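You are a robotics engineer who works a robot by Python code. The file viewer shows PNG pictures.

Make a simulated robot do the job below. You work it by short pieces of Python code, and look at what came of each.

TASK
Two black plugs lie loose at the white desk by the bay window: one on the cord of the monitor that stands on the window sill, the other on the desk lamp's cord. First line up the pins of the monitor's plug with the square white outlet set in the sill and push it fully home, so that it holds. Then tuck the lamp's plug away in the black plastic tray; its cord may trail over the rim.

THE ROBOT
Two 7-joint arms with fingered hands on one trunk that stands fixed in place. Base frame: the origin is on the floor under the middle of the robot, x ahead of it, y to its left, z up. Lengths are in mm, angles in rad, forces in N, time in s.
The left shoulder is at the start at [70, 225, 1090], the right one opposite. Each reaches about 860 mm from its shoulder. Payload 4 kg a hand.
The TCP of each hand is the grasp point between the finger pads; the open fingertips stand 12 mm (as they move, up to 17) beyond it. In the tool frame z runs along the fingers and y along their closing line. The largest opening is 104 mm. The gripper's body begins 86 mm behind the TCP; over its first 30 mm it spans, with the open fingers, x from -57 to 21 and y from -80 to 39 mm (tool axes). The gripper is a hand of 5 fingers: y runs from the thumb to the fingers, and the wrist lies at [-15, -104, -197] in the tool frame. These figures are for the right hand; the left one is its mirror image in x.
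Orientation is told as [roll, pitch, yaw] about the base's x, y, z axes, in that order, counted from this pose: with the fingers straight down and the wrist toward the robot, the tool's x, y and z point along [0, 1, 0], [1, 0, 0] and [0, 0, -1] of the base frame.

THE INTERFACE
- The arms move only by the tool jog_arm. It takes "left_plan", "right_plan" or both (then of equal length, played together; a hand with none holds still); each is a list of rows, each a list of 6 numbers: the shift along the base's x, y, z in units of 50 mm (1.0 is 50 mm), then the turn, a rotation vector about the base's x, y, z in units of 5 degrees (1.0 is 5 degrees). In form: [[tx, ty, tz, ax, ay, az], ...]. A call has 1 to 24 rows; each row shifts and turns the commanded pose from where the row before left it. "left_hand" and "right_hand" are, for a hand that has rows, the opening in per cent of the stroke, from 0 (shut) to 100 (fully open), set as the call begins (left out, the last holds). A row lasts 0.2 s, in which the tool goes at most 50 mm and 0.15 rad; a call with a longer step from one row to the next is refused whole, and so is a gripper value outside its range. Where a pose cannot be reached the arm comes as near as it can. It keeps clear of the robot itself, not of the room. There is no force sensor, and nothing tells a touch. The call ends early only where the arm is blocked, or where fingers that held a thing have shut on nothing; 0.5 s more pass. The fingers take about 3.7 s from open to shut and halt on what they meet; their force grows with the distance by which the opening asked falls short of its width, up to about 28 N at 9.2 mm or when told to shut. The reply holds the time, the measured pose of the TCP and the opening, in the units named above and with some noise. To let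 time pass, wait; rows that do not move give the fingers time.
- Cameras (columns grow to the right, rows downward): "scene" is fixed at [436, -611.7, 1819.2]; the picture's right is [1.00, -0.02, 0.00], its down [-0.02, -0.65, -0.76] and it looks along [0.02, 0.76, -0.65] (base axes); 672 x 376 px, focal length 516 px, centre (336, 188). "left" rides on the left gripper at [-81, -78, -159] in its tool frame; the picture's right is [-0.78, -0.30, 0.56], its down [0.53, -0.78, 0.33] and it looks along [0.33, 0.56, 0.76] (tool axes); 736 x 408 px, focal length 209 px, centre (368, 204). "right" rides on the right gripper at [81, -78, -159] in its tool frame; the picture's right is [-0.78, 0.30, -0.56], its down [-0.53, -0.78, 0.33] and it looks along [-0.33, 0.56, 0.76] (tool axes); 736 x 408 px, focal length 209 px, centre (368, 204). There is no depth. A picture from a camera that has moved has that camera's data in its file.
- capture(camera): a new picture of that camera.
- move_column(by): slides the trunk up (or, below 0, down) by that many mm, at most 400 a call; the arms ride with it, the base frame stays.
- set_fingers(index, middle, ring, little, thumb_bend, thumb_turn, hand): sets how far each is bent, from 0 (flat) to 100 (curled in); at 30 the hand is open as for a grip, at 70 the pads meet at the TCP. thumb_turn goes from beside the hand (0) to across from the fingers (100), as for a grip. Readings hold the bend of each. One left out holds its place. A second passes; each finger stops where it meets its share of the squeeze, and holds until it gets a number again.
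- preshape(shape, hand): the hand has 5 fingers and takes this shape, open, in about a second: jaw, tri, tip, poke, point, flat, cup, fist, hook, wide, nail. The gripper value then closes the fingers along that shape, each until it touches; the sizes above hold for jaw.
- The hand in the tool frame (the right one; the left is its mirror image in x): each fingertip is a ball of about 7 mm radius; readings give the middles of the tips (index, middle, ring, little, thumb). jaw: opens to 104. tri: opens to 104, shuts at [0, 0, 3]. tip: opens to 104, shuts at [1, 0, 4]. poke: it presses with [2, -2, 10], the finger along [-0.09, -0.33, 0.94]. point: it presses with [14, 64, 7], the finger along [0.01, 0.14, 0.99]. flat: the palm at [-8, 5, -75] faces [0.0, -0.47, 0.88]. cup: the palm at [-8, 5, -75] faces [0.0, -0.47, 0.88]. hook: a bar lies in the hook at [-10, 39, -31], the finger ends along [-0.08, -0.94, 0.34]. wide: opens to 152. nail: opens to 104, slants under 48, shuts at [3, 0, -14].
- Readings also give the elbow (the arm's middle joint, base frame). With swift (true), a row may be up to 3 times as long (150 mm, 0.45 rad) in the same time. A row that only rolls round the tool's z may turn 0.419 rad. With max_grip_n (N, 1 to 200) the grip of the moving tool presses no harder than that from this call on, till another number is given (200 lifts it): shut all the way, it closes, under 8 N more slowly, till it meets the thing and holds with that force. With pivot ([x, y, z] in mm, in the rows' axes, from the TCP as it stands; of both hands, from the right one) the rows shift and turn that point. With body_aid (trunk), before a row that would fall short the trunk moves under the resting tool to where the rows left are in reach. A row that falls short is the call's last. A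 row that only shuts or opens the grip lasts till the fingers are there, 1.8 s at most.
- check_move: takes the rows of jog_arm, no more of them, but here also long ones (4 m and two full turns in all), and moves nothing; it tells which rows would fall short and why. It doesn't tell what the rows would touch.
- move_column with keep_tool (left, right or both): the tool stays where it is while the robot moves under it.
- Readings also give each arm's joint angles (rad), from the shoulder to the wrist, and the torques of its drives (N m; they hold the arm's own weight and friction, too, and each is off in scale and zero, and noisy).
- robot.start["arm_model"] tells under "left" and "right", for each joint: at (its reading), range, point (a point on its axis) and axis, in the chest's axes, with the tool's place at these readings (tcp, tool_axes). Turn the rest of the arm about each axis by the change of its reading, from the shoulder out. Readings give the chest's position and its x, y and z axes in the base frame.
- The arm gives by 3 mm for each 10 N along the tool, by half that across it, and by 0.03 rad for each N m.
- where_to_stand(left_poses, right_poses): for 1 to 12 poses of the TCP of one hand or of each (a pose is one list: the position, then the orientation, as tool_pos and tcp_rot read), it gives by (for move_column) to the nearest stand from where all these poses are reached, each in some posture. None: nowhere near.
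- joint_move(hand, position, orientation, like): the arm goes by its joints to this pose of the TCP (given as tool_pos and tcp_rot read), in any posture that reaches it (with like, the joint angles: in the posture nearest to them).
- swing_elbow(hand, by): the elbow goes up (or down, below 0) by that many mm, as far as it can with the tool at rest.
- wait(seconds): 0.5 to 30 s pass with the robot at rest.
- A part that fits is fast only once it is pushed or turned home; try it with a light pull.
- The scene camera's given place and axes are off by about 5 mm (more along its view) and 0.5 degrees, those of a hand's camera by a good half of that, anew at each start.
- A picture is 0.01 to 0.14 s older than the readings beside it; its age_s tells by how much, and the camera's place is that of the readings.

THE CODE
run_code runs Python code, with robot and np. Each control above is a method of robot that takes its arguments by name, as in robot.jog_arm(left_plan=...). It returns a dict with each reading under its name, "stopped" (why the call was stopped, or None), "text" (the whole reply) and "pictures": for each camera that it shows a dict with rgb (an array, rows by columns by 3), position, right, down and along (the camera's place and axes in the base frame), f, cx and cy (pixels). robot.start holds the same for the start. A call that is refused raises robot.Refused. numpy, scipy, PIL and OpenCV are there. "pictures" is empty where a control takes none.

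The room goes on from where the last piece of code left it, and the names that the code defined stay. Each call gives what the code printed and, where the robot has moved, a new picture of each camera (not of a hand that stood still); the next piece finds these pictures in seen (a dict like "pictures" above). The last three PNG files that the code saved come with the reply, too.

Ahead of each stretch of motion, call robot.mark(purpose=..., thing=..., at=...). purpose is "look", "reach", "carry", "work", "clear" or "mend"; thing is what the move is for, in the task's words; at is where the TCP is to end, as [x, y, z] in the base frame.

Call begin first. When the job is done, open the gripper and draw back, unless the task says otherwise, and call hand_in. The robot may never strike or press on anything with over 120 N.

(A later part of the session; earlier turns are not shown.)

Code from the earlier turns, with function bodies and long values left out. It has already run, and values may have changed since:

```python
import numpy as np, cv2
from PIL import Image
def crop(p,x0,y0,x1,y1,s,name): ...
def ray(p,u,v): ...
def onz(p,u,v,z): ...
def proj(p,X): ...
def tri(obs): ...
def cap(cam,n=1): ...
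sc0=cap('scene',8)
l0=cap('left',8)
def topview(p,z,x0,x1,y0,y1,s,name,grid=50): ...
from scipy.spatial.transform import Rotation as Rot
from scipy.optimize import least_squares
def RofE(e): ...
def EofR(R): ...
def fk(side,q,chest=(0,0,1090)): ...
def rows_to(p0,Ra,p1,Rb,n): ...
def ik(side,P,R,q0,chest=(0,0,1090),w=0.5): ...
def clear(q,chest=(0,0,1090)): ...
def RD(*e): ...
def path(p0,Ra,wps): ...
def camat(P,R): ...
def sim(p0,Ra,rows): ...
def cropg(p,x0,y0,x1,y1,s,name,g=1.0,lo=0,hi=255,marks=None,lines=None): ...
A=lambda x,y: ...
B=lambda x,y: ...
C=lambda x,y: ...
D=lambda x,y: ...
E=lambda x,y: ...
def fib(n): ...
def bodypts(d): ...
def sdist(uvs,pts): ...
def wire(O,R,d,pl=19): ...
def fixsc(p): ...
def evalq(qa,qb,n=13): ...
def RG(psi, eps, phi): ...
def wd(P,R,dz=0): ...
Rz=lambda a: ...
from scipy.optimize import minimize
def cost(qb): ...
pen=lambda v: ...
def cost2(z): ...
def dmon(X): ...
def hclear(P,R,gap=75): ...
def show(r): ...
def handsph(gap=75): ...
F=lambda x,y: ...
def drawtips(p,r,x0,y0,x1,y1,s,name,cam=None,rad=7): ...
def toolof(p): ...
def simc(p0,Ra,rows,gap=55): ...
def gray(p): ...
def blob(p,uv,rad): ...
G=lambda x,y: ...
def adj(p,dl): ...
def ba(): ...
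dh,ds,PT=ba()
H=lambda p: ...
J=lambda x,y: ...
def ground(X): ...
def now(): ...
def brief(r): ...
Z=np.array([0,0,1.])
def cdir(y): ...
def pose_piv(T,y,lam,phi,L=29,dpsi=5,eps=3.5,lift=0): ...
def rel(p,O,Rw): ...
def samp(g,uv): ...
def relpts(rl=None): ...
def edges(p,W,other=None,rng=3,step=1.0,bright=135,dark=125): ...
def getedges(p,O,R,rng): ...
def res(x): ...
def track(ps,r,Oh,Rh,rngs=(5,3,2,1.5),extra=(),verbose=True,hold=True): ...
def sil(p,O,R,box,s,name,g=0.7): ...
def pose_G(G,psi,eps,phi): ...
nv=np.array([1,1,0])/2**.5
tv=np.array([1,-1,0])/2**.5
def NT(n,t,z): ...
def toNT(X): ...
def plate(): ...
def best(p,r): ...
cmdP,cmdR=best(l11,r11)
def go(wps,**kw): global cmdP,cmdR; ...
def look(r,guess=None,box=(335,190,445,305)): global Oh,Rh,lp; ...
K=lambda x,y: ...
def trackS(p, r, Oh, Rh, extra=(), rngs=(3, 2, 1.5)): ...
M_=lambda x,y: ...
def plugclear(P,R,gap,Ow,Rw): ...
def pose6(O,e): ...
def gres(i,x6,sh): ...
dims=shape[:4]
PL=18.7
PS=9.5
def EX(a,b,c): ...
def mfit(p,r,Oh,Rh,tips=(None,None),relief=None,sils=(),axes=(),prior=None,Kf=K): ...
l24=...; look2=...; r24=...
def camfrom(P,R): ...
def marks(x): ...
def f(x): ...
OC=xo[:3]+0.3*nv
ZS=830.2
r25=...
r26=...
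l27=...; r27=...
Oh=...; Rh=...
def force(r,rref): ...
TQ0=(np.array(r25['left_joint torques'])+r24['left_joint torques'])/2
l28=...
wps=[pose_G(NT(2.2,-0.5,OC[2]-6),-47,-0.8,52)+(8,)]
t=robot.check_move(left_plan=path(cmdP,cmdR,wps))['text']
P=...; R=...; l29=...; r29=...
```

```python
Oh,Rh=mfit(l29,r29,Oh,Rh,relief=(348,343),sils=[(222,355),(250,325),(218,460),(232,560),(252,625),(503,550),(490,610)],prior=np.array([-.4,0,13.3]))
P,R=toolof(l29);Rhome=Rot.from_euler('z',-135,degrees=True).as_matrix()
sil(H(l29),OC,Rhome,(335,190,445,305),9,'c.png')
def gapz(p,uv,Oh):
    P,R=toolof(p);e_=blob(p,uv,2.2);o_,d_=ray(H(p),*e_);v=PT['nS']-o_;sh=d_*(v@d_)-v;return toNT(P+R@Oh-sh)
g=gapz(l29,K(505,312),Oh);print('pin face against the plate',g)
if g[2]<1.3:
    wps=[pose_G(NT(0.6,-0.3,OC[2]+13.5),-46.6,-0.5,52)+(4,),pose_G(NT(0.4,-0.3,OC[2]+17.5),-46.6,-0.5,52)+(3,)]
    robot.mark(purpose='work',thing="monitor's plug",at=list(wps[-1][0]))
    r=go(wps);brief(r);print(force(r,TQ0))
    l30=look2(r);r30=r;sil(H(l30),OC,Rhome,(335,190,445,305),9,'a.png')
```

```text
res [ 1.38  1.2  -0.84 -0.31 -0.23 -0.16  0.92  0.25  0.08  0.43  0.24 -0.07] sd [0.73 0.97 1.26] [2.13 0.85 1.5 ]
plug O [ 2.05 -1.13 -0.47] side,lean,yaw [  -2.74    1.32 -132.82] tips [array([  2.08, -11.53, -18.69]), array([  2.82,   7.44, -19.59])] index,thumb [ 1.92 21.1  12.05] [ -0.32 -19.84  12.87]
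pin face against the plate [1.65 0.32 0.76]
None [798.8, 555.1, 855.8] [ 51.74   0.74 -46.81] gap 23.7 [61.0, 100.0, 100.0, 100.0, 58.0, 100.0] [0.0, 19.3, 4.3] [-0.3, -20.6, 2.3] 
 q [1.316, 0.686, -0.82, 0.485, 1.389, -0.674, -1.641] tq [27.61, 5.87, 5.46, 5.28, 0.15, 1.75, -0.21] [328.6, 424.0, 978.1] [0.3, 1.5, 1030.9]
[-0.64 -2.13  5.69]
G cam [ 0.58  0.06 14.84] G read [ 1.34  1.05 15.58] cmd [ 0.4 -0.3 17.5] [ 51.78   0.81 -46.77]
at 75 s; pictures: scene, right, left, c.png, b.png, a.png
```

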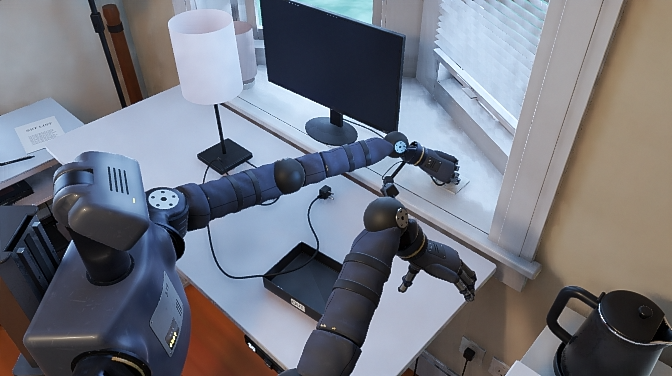

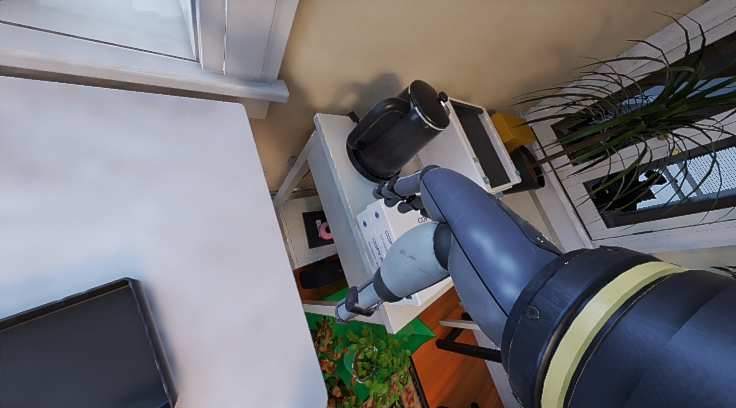

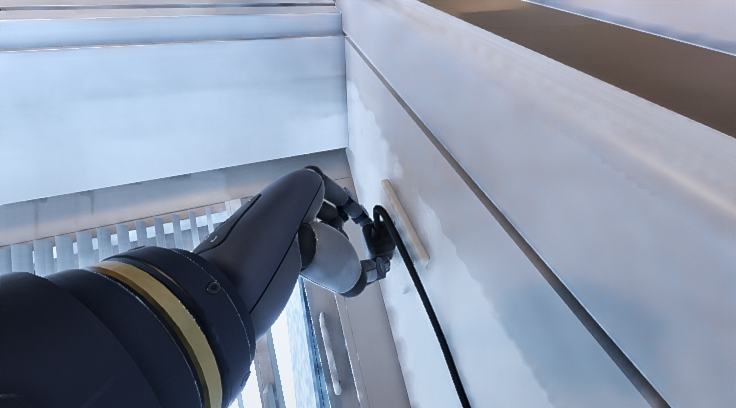

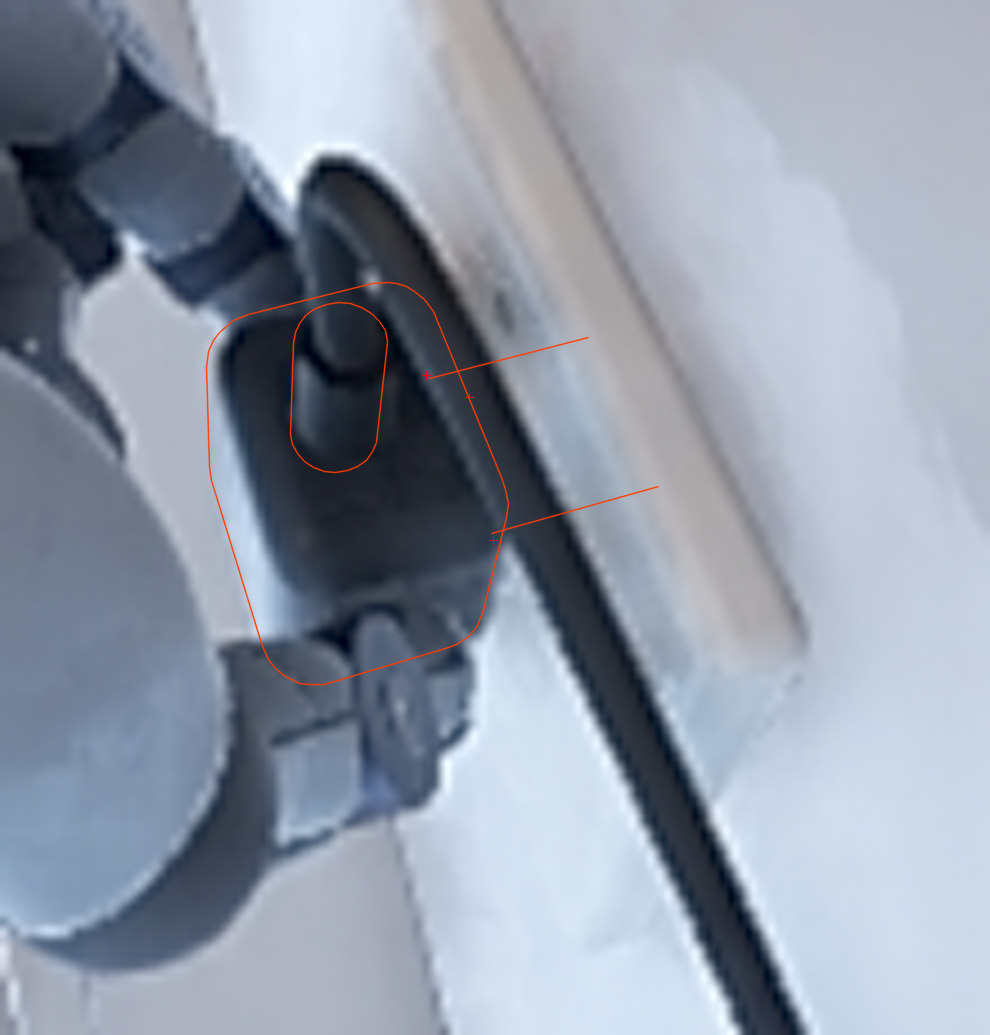

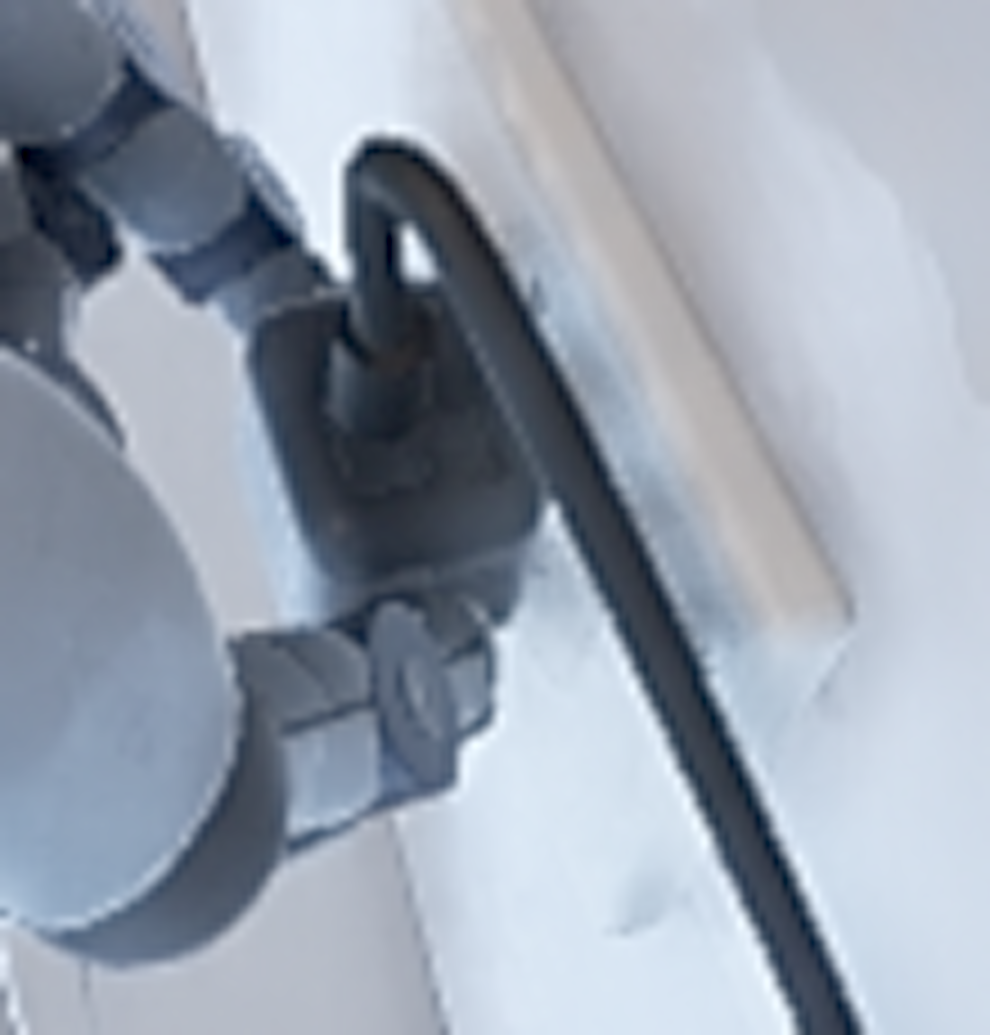

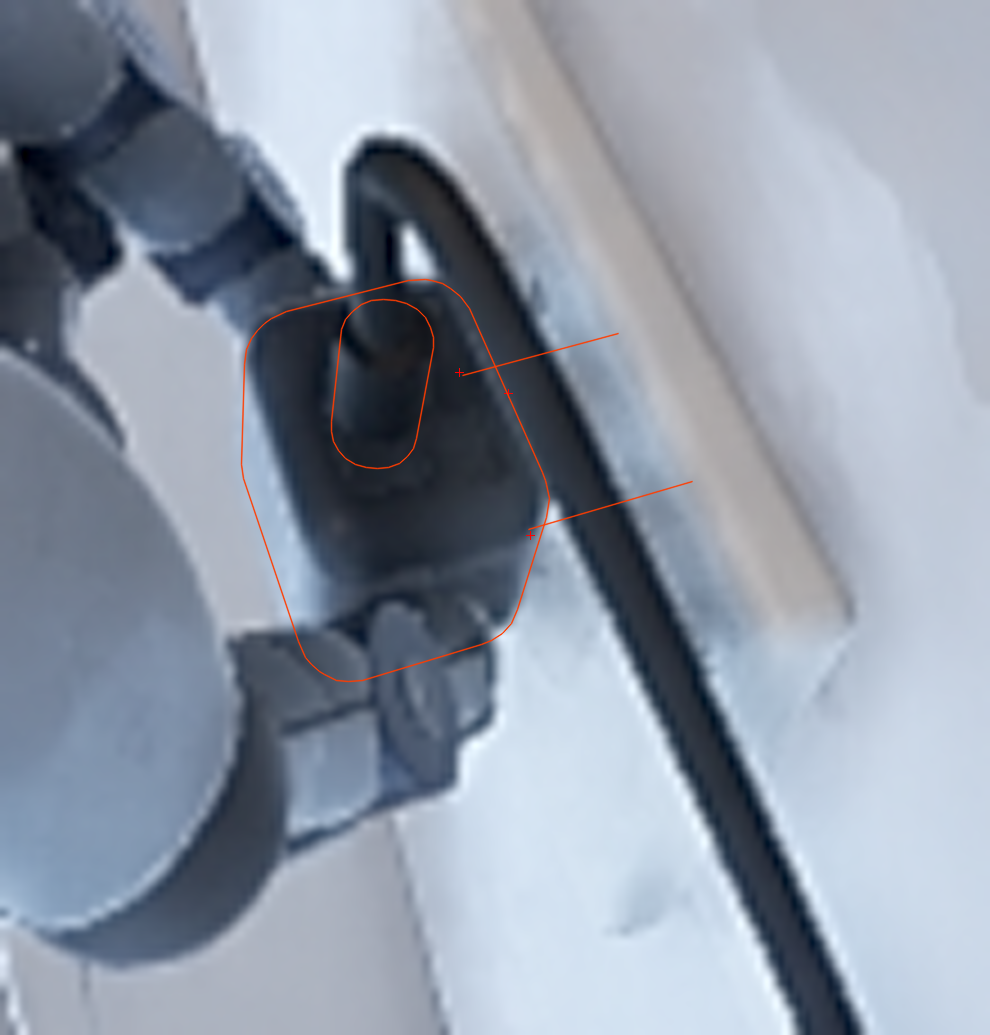

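```python
Oh30,Rh30=mfit(l30,r30,Oh,Rh,relief=(385,327),sils=[(252,338),(278,313),(330,297),(243,420),(255,500),(282,590),(543,505),(530,560),(513,615),(432,287)],prior=np.array([0,0,13.5]))
for p,uv in ((l24,(775,230)),(l27,(645,282)),(l28,(575,290)),(l29,(505,312)),(l30,(538,292))):
    print('screw',(proj(H(p),PT['nS'])-[335,190])*9,uv,'corner',(proj(H(p),NT(-40.3,-40.3,ZS))-[335,190])*9)
def upright(p,name,s=10):
    # view of the outlet, turned so that up is up
    hp=H(p);o=hp['position'];a=OC+[0,0,10]-o;dist=np.linalg.norm(a);a/=dist;rt=np.cross(a,Z);rt/=np.linalg.norm(rt);dn=np.cross(a,rt)
    X,Y=np.meshgrid(np.arange(-55,55,1/s),np.arange(-35,35,1/s));uv=proj(hp,o+a*dist+X[...,None]*rt+Y[...,None]*dn)-.5
    im=cv2.remap(p['rgb'],uv[...,0].astype(np.float32),uv[...,1].astype(np.float32),cv2.INTER_CUBIC);Image.fromarray(((im/255)**.7*255).astype(np.uint8)).save(name)
upright(l28,'a.png');upright(l29,'b.png');upright(l30,'c.png')
```

```text
res [ 1.02  0.91  1.65 -0.09 -0.28  0.2   0.46 -0.56 -0.3  -0.08  0.23 -0.04
 -1.54 -0.19  0.15] sd [0.56 0.94 1.07] [2.33 0.83 1.23]
plug O [ 1.29  0.45 -0.33] side,lean,yaw [  -1.55    0.32 -133.05] tips [array([  1.06,  -9.55, -18.77]), array([  1.7 ,   9.43, -19.28])] index,thumb [ 1.33 20.38 14.91] [  0.48 -19.56  15.39]
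screw [775.63 229.99] (775, 230) corner [1119.23  531.01]
screw [643.25 287.89] (645, 282) corner [967.01 602.94]
screw [563.46 302.27] (575, 290) corner [876.47 621.09]
screw [486.18 301.58] (505, 312) corner [783.22 627.24]
screw [530.55 297.62] (538, 292) corner [842.49 617.97]
at 75 s; pictures: a.png, b.png, c.png
```

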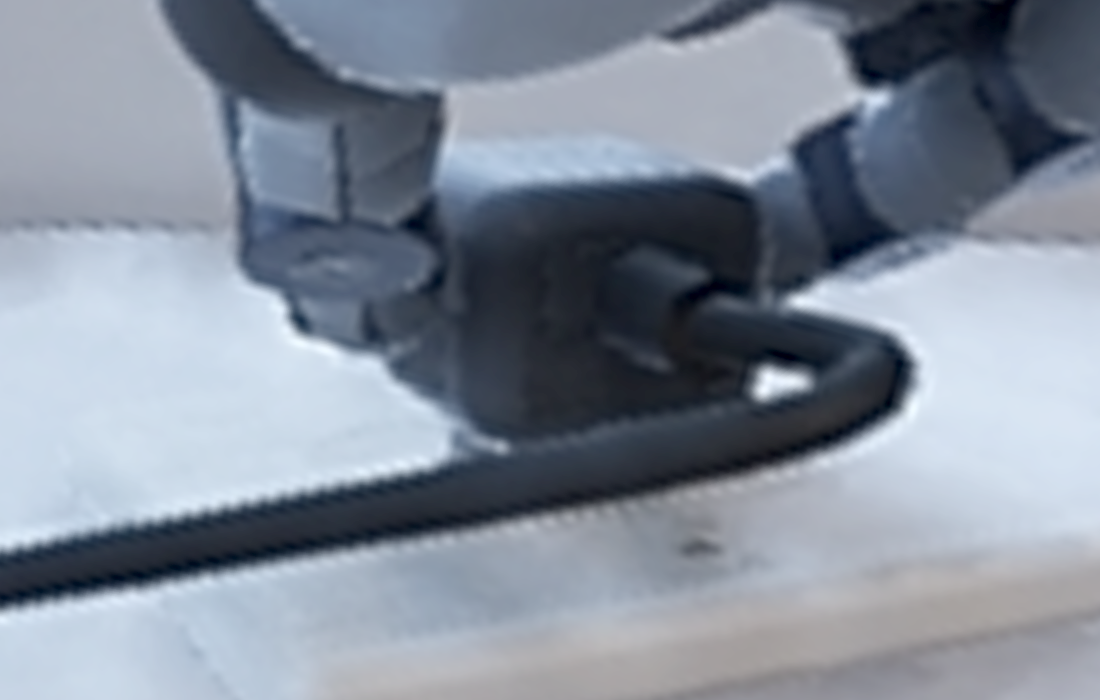

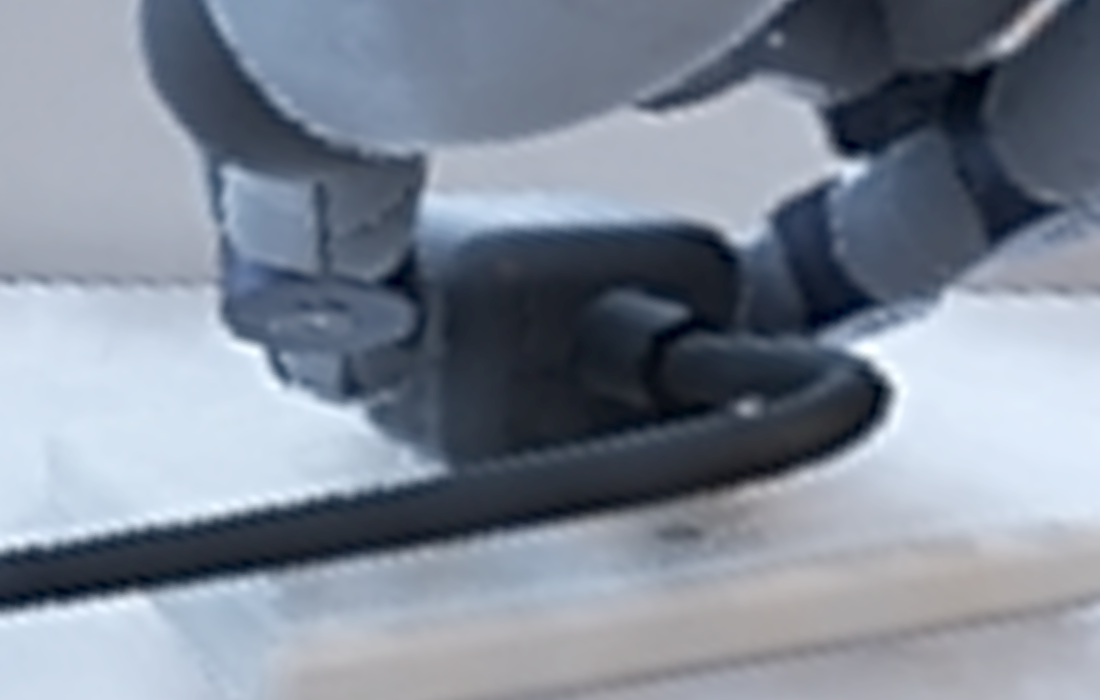

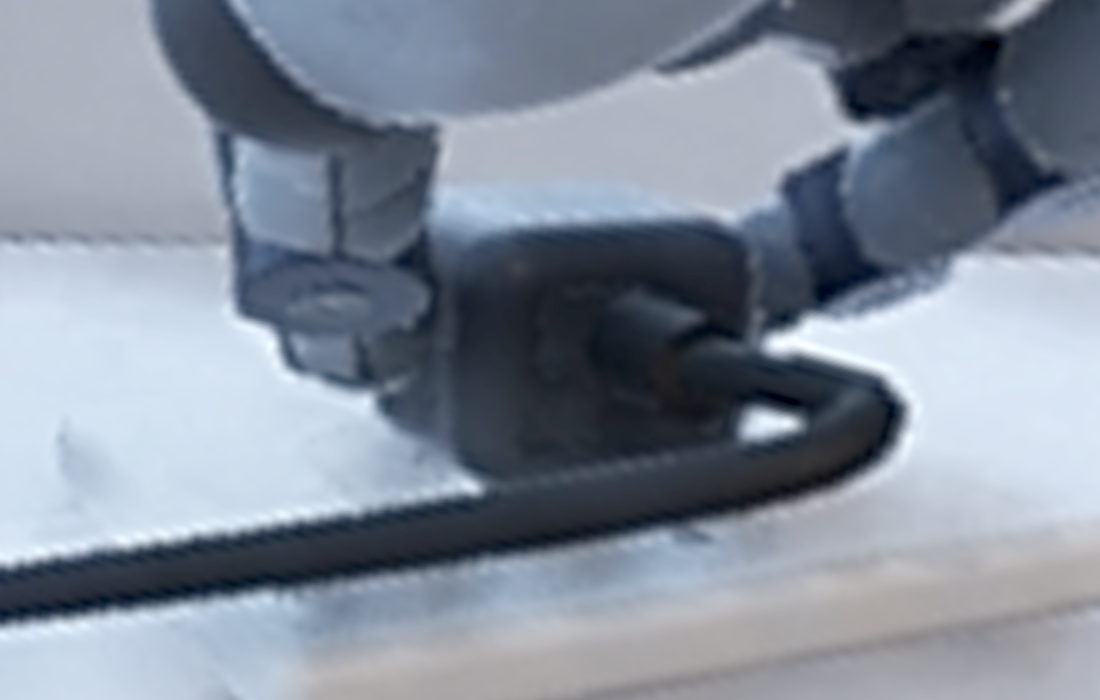

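```python
wps=[pose_G(NT(1.0,-0.5,OC[2]+5),-46.8,-0.8,52)+(3,),pose_G(NT(1.5,-0.7,OC[2]-15),-47,-0.8,52)+(7,)]
print([wd(w[0],w[1],-58) for w in wps]);t=robot.check_move(left_plan=path(cmdP,cmdR,wps))['text'];print(t)
if t.startswith('every'):
    robot.mark(purpose='work',thing="monitor's plug",at=[797,555,852])
    r=go(wps);brief(r);print(force(r,TQ0))
    l31=look2(r);r31=r;upright(l31,'c.png');upright(l29,'a.png')
    def shift(pa,pb,box):
        x0,y0,x1,y1=box;A_=cv2.resize(gray(pa).astype(np.float32),None,fx=9,fy=9,interpolation=cv2.INTER_CUBIC)[190*9:,335*9:];B_=cv2.resize(gray(pb).astype(np.float32),None,fx=9,fy=9,interpolation=cv2.INTER_CUBIC)[190*9:,335*9:]
        m=cv2.matchTemplate(B_[y0-60:y1+60,x0-60:x1+60],A_[y0:y1,x0:x1],cv2.TM_CCOEFF_NORMED);_,v,_,l=cv2.minMaxLoc(m);return np.array(l)-60,round(v,2)
    for pb in (l30,l31): print('relief',shift(l29,pb,(285,335,395,450)),'plug corner',shift(l29,pb,(205,325,290,470)),'plate corner',shift(l29,pb,(700,580,840,700)),'screw',shift(l29,pb,(488,285,525,340)))
```

```text
[np.float64(633.3372903404335), np.float64(635.9333352522102)]
every row is in reach
left fingertips at the last pose, as now bent (base frame): [[813.0, 545.0, 822.0], [766.0, 530.0, 869.0], [769.0, 535.0, 885.0], [771.0, 538.0, 897.0], [784.0, 573.0, 824.0]]
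None [796.9, 555.0, 850.4] [ 53.34  -0.57 -46.52] gap 23.2 [61.0, 100.0, 100.0, 100.0, 58.0, 100.0] [0.0, 19.3, 4.3] [3.9, -20.9, 2.0] 
 q [1.29, 0.665, -0.778, 0.445, 1.424, -0.627, -1.716] tq [-0.63, -0.39, -1.96, -2.75, -0.25, -2.58, 0.24] [330.9, 416.9, 970.1] [-5.7, -3.1, 1032.1]
[ 12.46   9.44 -33.77]
G cam [-1.65 -0.11  9.38] G read [-0.03 -0.19 10.21] cmd [  1.5  -0.7 -15. ] [ 53.31  -0.46 -46.59]
relief (array([ 36, -17]), 0.95) plug corner (array([31, -9]), 0.95) plate corner (array([ 49, -26]), 0.88) screw (array([17,  6]), 0.7)
relief (array([-27,   8]), 0.96) plug corner (array([-21,   8]), 0.99) plate corner (array([-36,  11]), 0.96) screw (array([-27,   8]), 0.95)
at 77 s; pictures: scene, right, left, b.png, c.png, a.png
```

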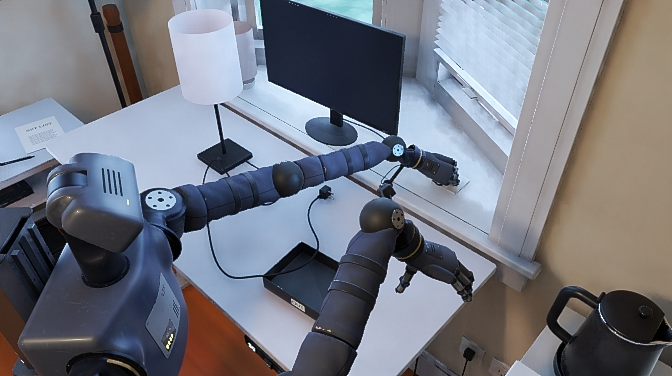

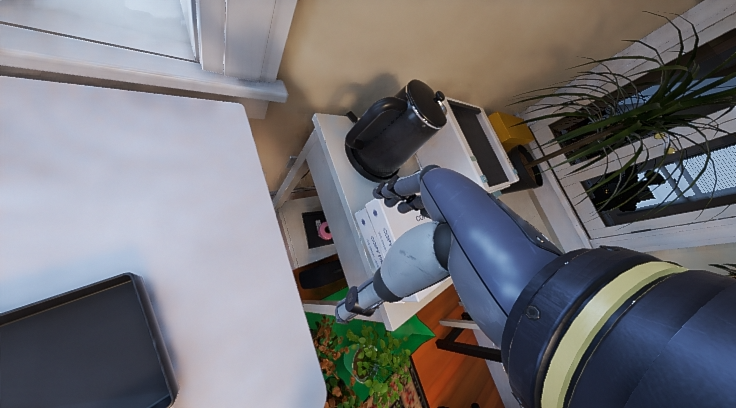

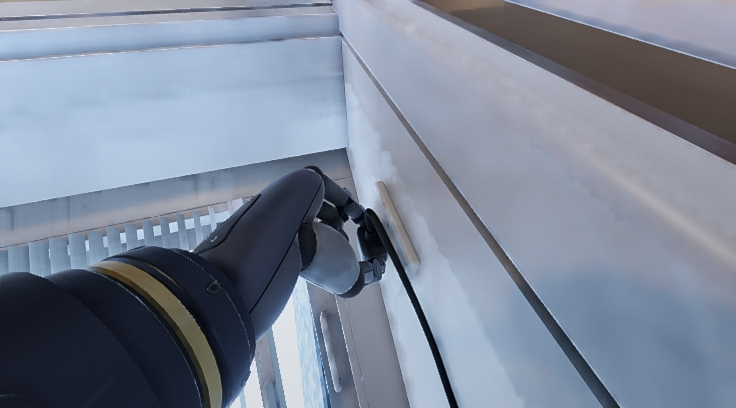

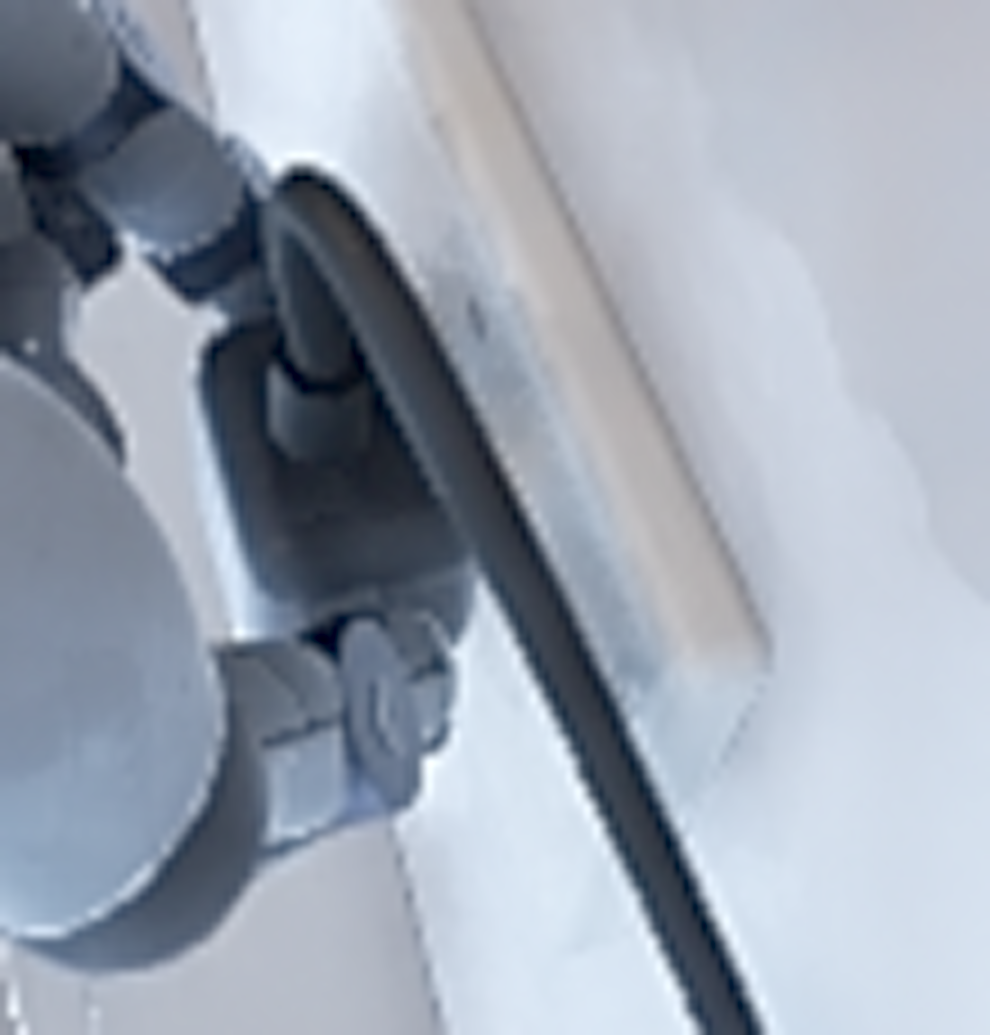

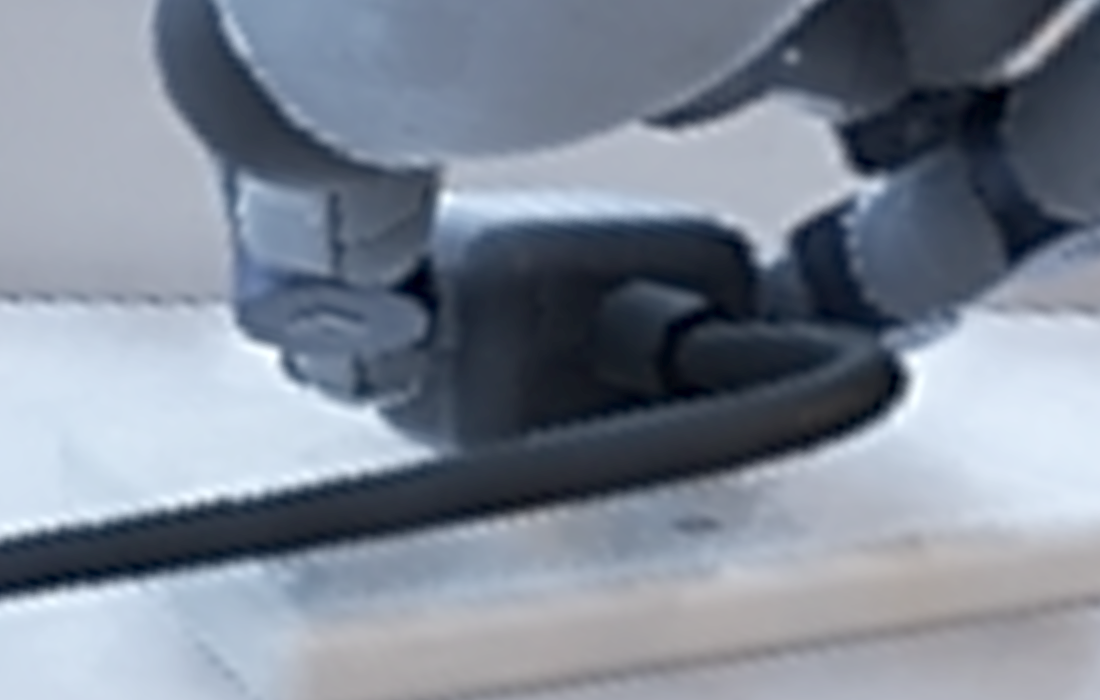

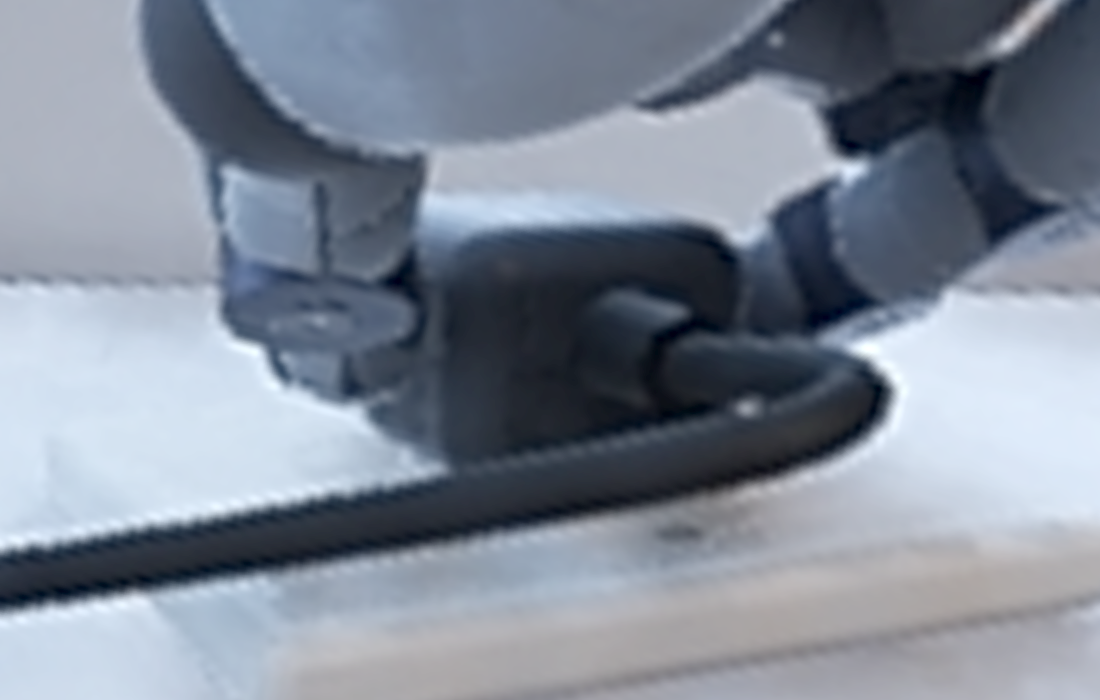

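```python
wps=[pose_G(NT(0.3,-0.3,OC[2]+11),-46.6,-0.5,52)+(4,)]
Pup,Rup=pose_G(NT(-25,0,OC[2]+62),-44,0,50)
robot.mark(purpose='clear',thing="monitor's plug",at=list(Pup))
r=go(wps);print(force(r,TQ0))
r=robot.jog_arm(left_plan=[[0]*6],left_hand=58);brief(r)
if r['left_finger_gap']>50:
    l32=cap('left',2)
    r=go([pose_G(NT(-8,0,OC[2]+42),-46,0,51)+(2,),(Pup,Rup,2)]);brief(r)
    l33=cap('left',3);r33=r;s33=cap('scene',3);upright(l33,'a.png')
topview(H(sc0),800,0,700,0,750,1.4,'b.png')
topview(H(l0),836,100,700,-50,650,1.5,'c.png');
```

```text
[ 0.78  0.6  -3.12]
None [796.3, 556.5, 849.4] [ 51.85   0.23 -46.7 ] gap 59.9 [46.0, 93.0, 95.0, 96.0, 47.0, 100.0] [0.4, 37.3, 4.0] [0.3, -38.3, 2.7] 
 q [1.299, 0.682, -0.792, 0.482, 1.391, -0.663, -1.658] tq [23.23, 4.31, 4.45, 4.14, 0.22, 0.8, -0.07] [330.5, 424.2, 974.7] [0.1, -0.5, 1031.3]
None [778.4, 538.0, 900.5] [ 49.96   0.   -44.35] gap 59.9 [46.0, 93.0, 95.0, 96.0, 47.0, 100.0] [0.4, 37.3, 4.0] [0.3, -38.3, 2.7] 
 q [1.333, 0.817, -0.939, 0.792, 1.257, -0.745, -1.25] tq [22.6, 3.86, 6.32, 2.9, 0.15, 0.87, -0.09] [303.6, 453.4, 987.5] [0.1, -0.2, 1030.2]
at 81 s; pictures: scene, right, left, a.png, b.png, c.png
```

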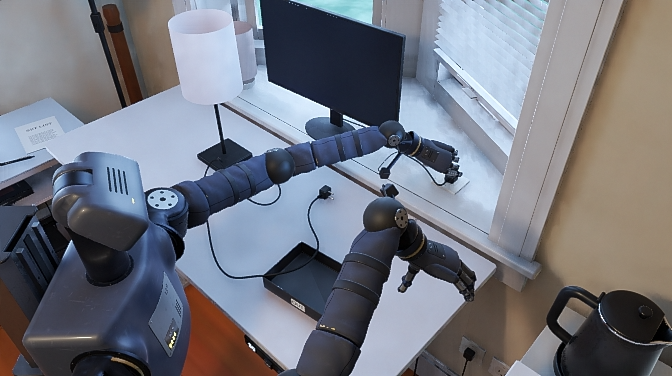

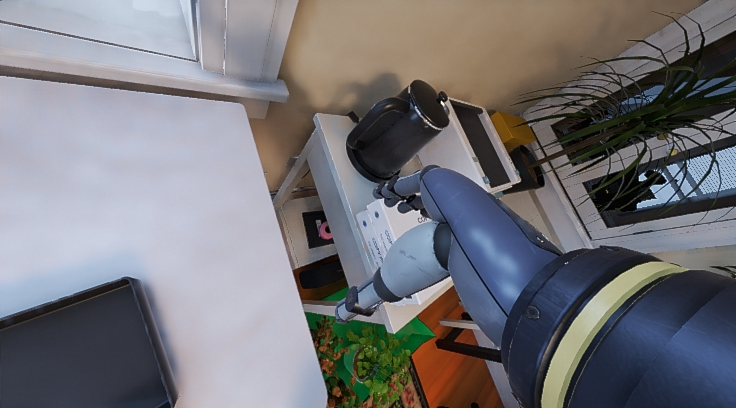

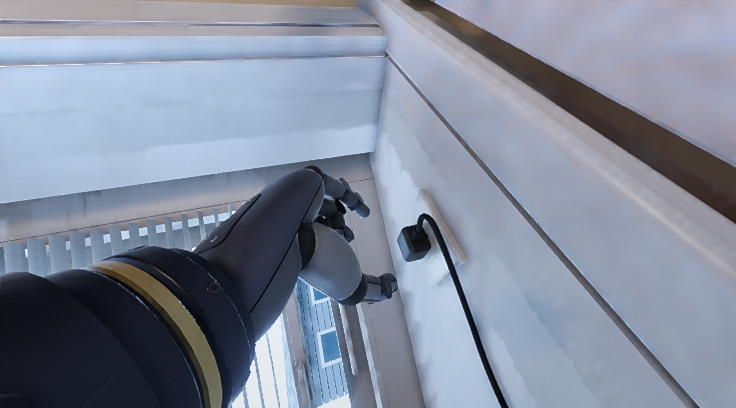

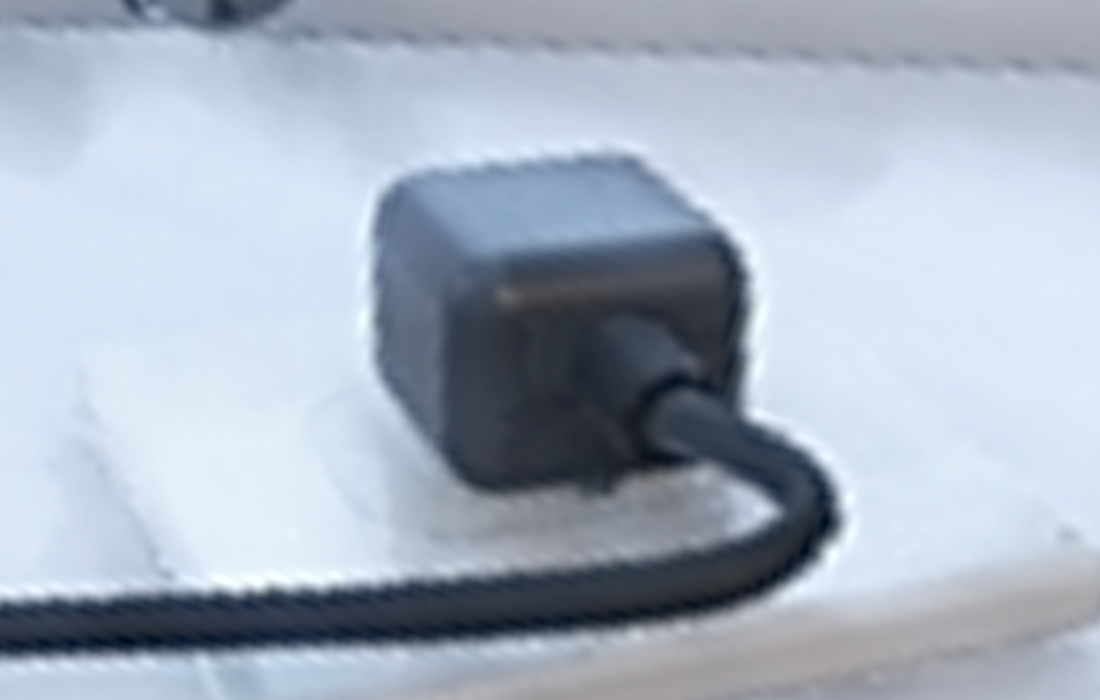

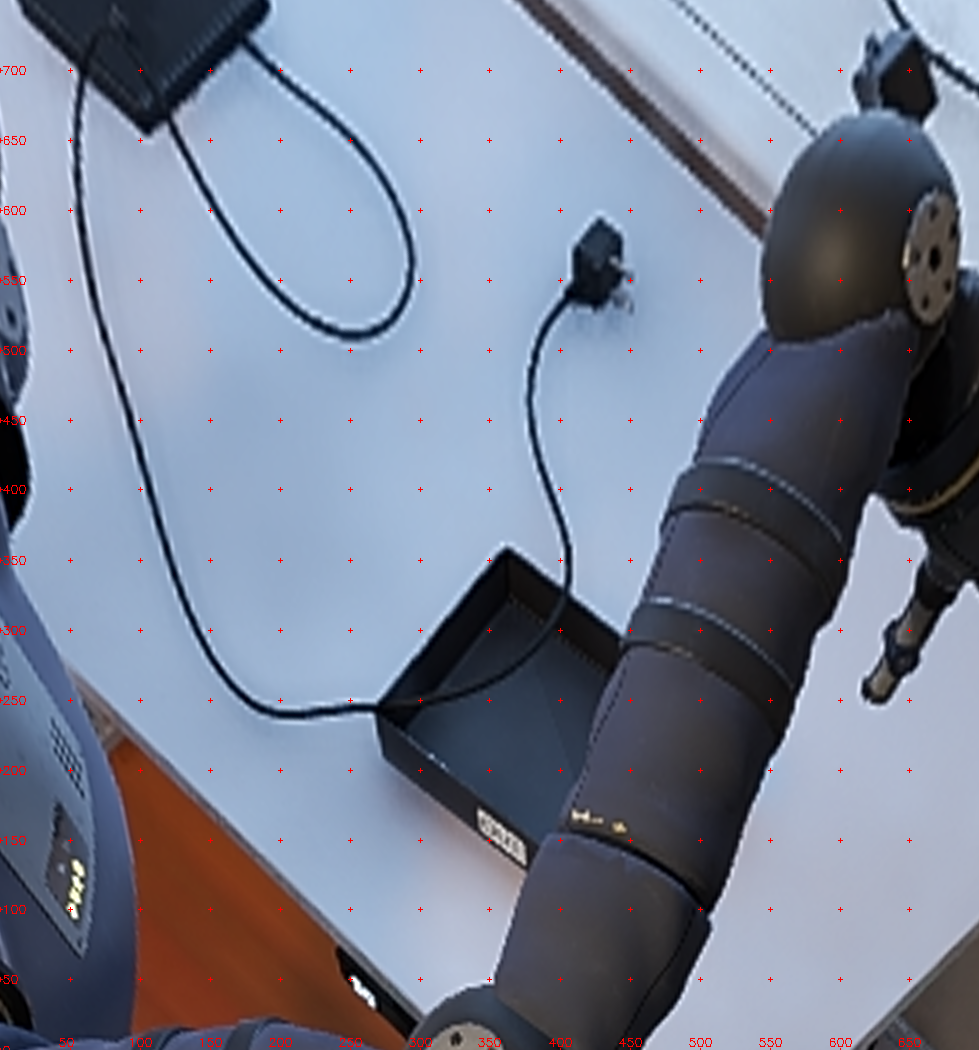

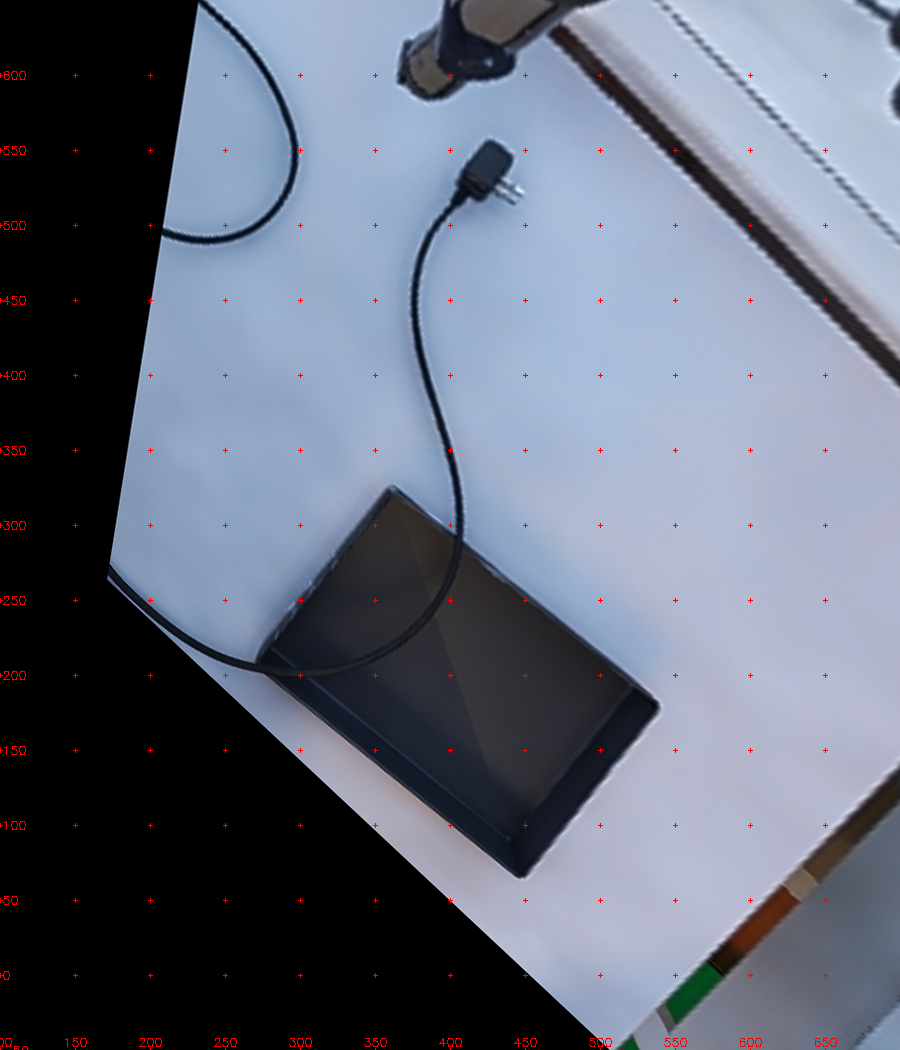

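```python
# lamp plug pose
ZD=797.
Rl=np.c_[[np.cos(np.radians(235)),np.sin(np.radians(235)),0],[0,0,0],[np.cos(np.radians(145)),np.sin(np.radians(145)),0]];Rl[:,1]=np.cross(Rl[:,2],Rl[:,0])
Ol=np.array([428,542,813.])-12.3*Rl[:,2]
vsl=[H(l0),H(sc0),H(s33)]
for rng in (3,2,1.5):
    EE=[getedges(p,Ol,Rl,rng) for p in vsl]
    def f(x):
        O=Ol+x[:3];Rw_=Rot.from_rotvec(x[3:]).as_matrix()@Rl;W=bodypts(dims)@Rw_.T+O
        return np.concatenate([sdist(proj(p,W),a)/.3 for p,(a,b) in zip(vsl,EE)]+[Rw_[:2,1]/.03,(proj(vsl[0],O+Rw_@[0,PS*np.sign(Rl[2,1]),-PL+2])-(398+418/20,258+190/20))/.4,(proj(vsl[0],O+Rw_@[29.2,0,14.4])-(398+662/20,258+565/20))/.4])
    s=least_squares(f,np.zeros(6),loss='soft_l1');Ol=Ol+s.x[:3];Rl=Rot.from_rotvec(s.x[3:]).as_matrix()@Rl
print(Ol,Ol+12.3*Rl[:,2],Rl.T,np.degrees(np.arctan2(-Rl[1,2],-Rl[0,2])))
sil(vsl[0],Ol,Rl,(398,258,446,298),20,'a.png');sil(vsl[2],Ol,Rl,(305,175,345,210),22,'b.png')
# plane rod model of the cord
from scipy.interpolate import splprep,splev
cp=np.array([(58,690),(56,600),(72,520),(100,425),(125,340),(160,265),(215,225),(275,205),(340,208),(390,245),(407,300),(396,380),(379,450),(386,500),(410,520),(428,542.)])
tck,_=splprep(cp.T,s=150);d_=np.array(splev(np.linspace(0,1,1000),tck)).T;sl=np.r_[0,np.cumsum(np.linalg.norm(np.diff(d_,axis=0),axis=1))];N=30
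X0=np.c_[np.interp(np.linspace(0,sl[-1],N+1),sl,d_[:,0]),np.interp(np.linspace(0,sl[-1],N+1),sl,d_[:,1])]/1000;ds_=np.linalg.norm(np.diff(X0,axis=0),axis=1);th0=np.unwrap(np.arctan2(*np.diff(X0,axis=0).T[::-1]))
pos=lambda th:X0[0]+np.cumsum(np.c_[np.cos(th),np.sin(th)]*ds_[:,None],0)
def step(th,tgt,yaw,EI,fw=.15,fp=0):
    Xp=pos(th);fr=fw*ds_.copy();fr[-1]+=fp
    def E_(t):
        k=np.diff(np.r_[0,t-th0]);X=pos(t);D_=X-Xp;nr=np.sqrt((D_**2).sum(1)+1e-7)
        e=.5*EI*(k**2/ds_).sum()+(fr*nr).sum();gX=fr[:,None]*D_/nr[:,None];m=EI*k/ds_;g=m-np.r_[m[1:],0]
        if tgt is not None: e+=100*((X[-1]-tgt)**2).sum();gX[-1]+=200*(X[-1]-tgt)
        if yaw is not None: e+=.5*(t[-1]-th0[-1]-yaw)**2;g[-1]+=t[-1]-th0[-1]-yaw
        c=np.cumsum(gX[::-1],0)[::-1];g=g+ds_*(-np.sin(t)*c[:,0]+np.cos(t)*c[:,1]);return e*1e3,g*1e3
    return minimize(E_,th,jac=True,method='L-BFGS-B',options=dict(maxiter=1500)).x
im=topview(H(sc0),815,-100,700,0,750,1.2,None)
cols=[(255,0,0),(0,160,0),(0,0,255),(255,160,0),(200,0,200),(0,200,200)];i=0
for EI in (.001,.005):
  for via,end in [((420,370),(410,195)),((520,400),(425,190)),((560,400),(440,175))]:
    th=th0.copy()
    for u in np.linspace(0,1,13)[1:]:
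        th=step(th,((1-u)**2*X0[-1]*1000+2*u*(1-u)*np.array(via)+u*u*np.array(end))/1000,None,EI)
    X=pos(th)*1000;t2=step(step(th,None,None,EI,fp=.08),None,None,EI,fp=.08)
    print(EI,via,end,'yaw',np.degrees(th[-1]-th0[-1]),'released',pos(t2)[-1]*1000)
    cv2.polylines(im,[np.int32(np.c_[(X[:,0]+100)*1.2,(750-X[:,1])*1.2])],False,cols[i],2);i+=1
Image.fromarray(im).save('c.png')
```

```text
[436.73 534.74 815.32] [427.14 542.44 815.27] [[-0.63 -0.78 -0.  ]
 [-0.    0.    1.  ]
 [-0.78  0.63 -0.  ]] -38.75253765569809
0.001 (420, 370) (410, 195) yaw -66.62498764850447 released [411.3  195.91]
0.001 (520, 400) (425, 190) yaw -72.16718663240697 released [426.39 190.88]
0.001 (560, 400) (440, 175) yaw -80.65291995330634 released [441.48 175.82]
0.005 (420, 370) (410, 195) yaw -59.6563872126273 released [411.04 195.8 ]
0.005 (520, 400) (425, 190) yaw -60.58508282337428 released [426.07 190.76]
0.005 (560, 400) (440, 175) yaw -64.14237794770212 released [441.04 175.74]
at 81 s; pictures: a.png, b.png, c.png
```

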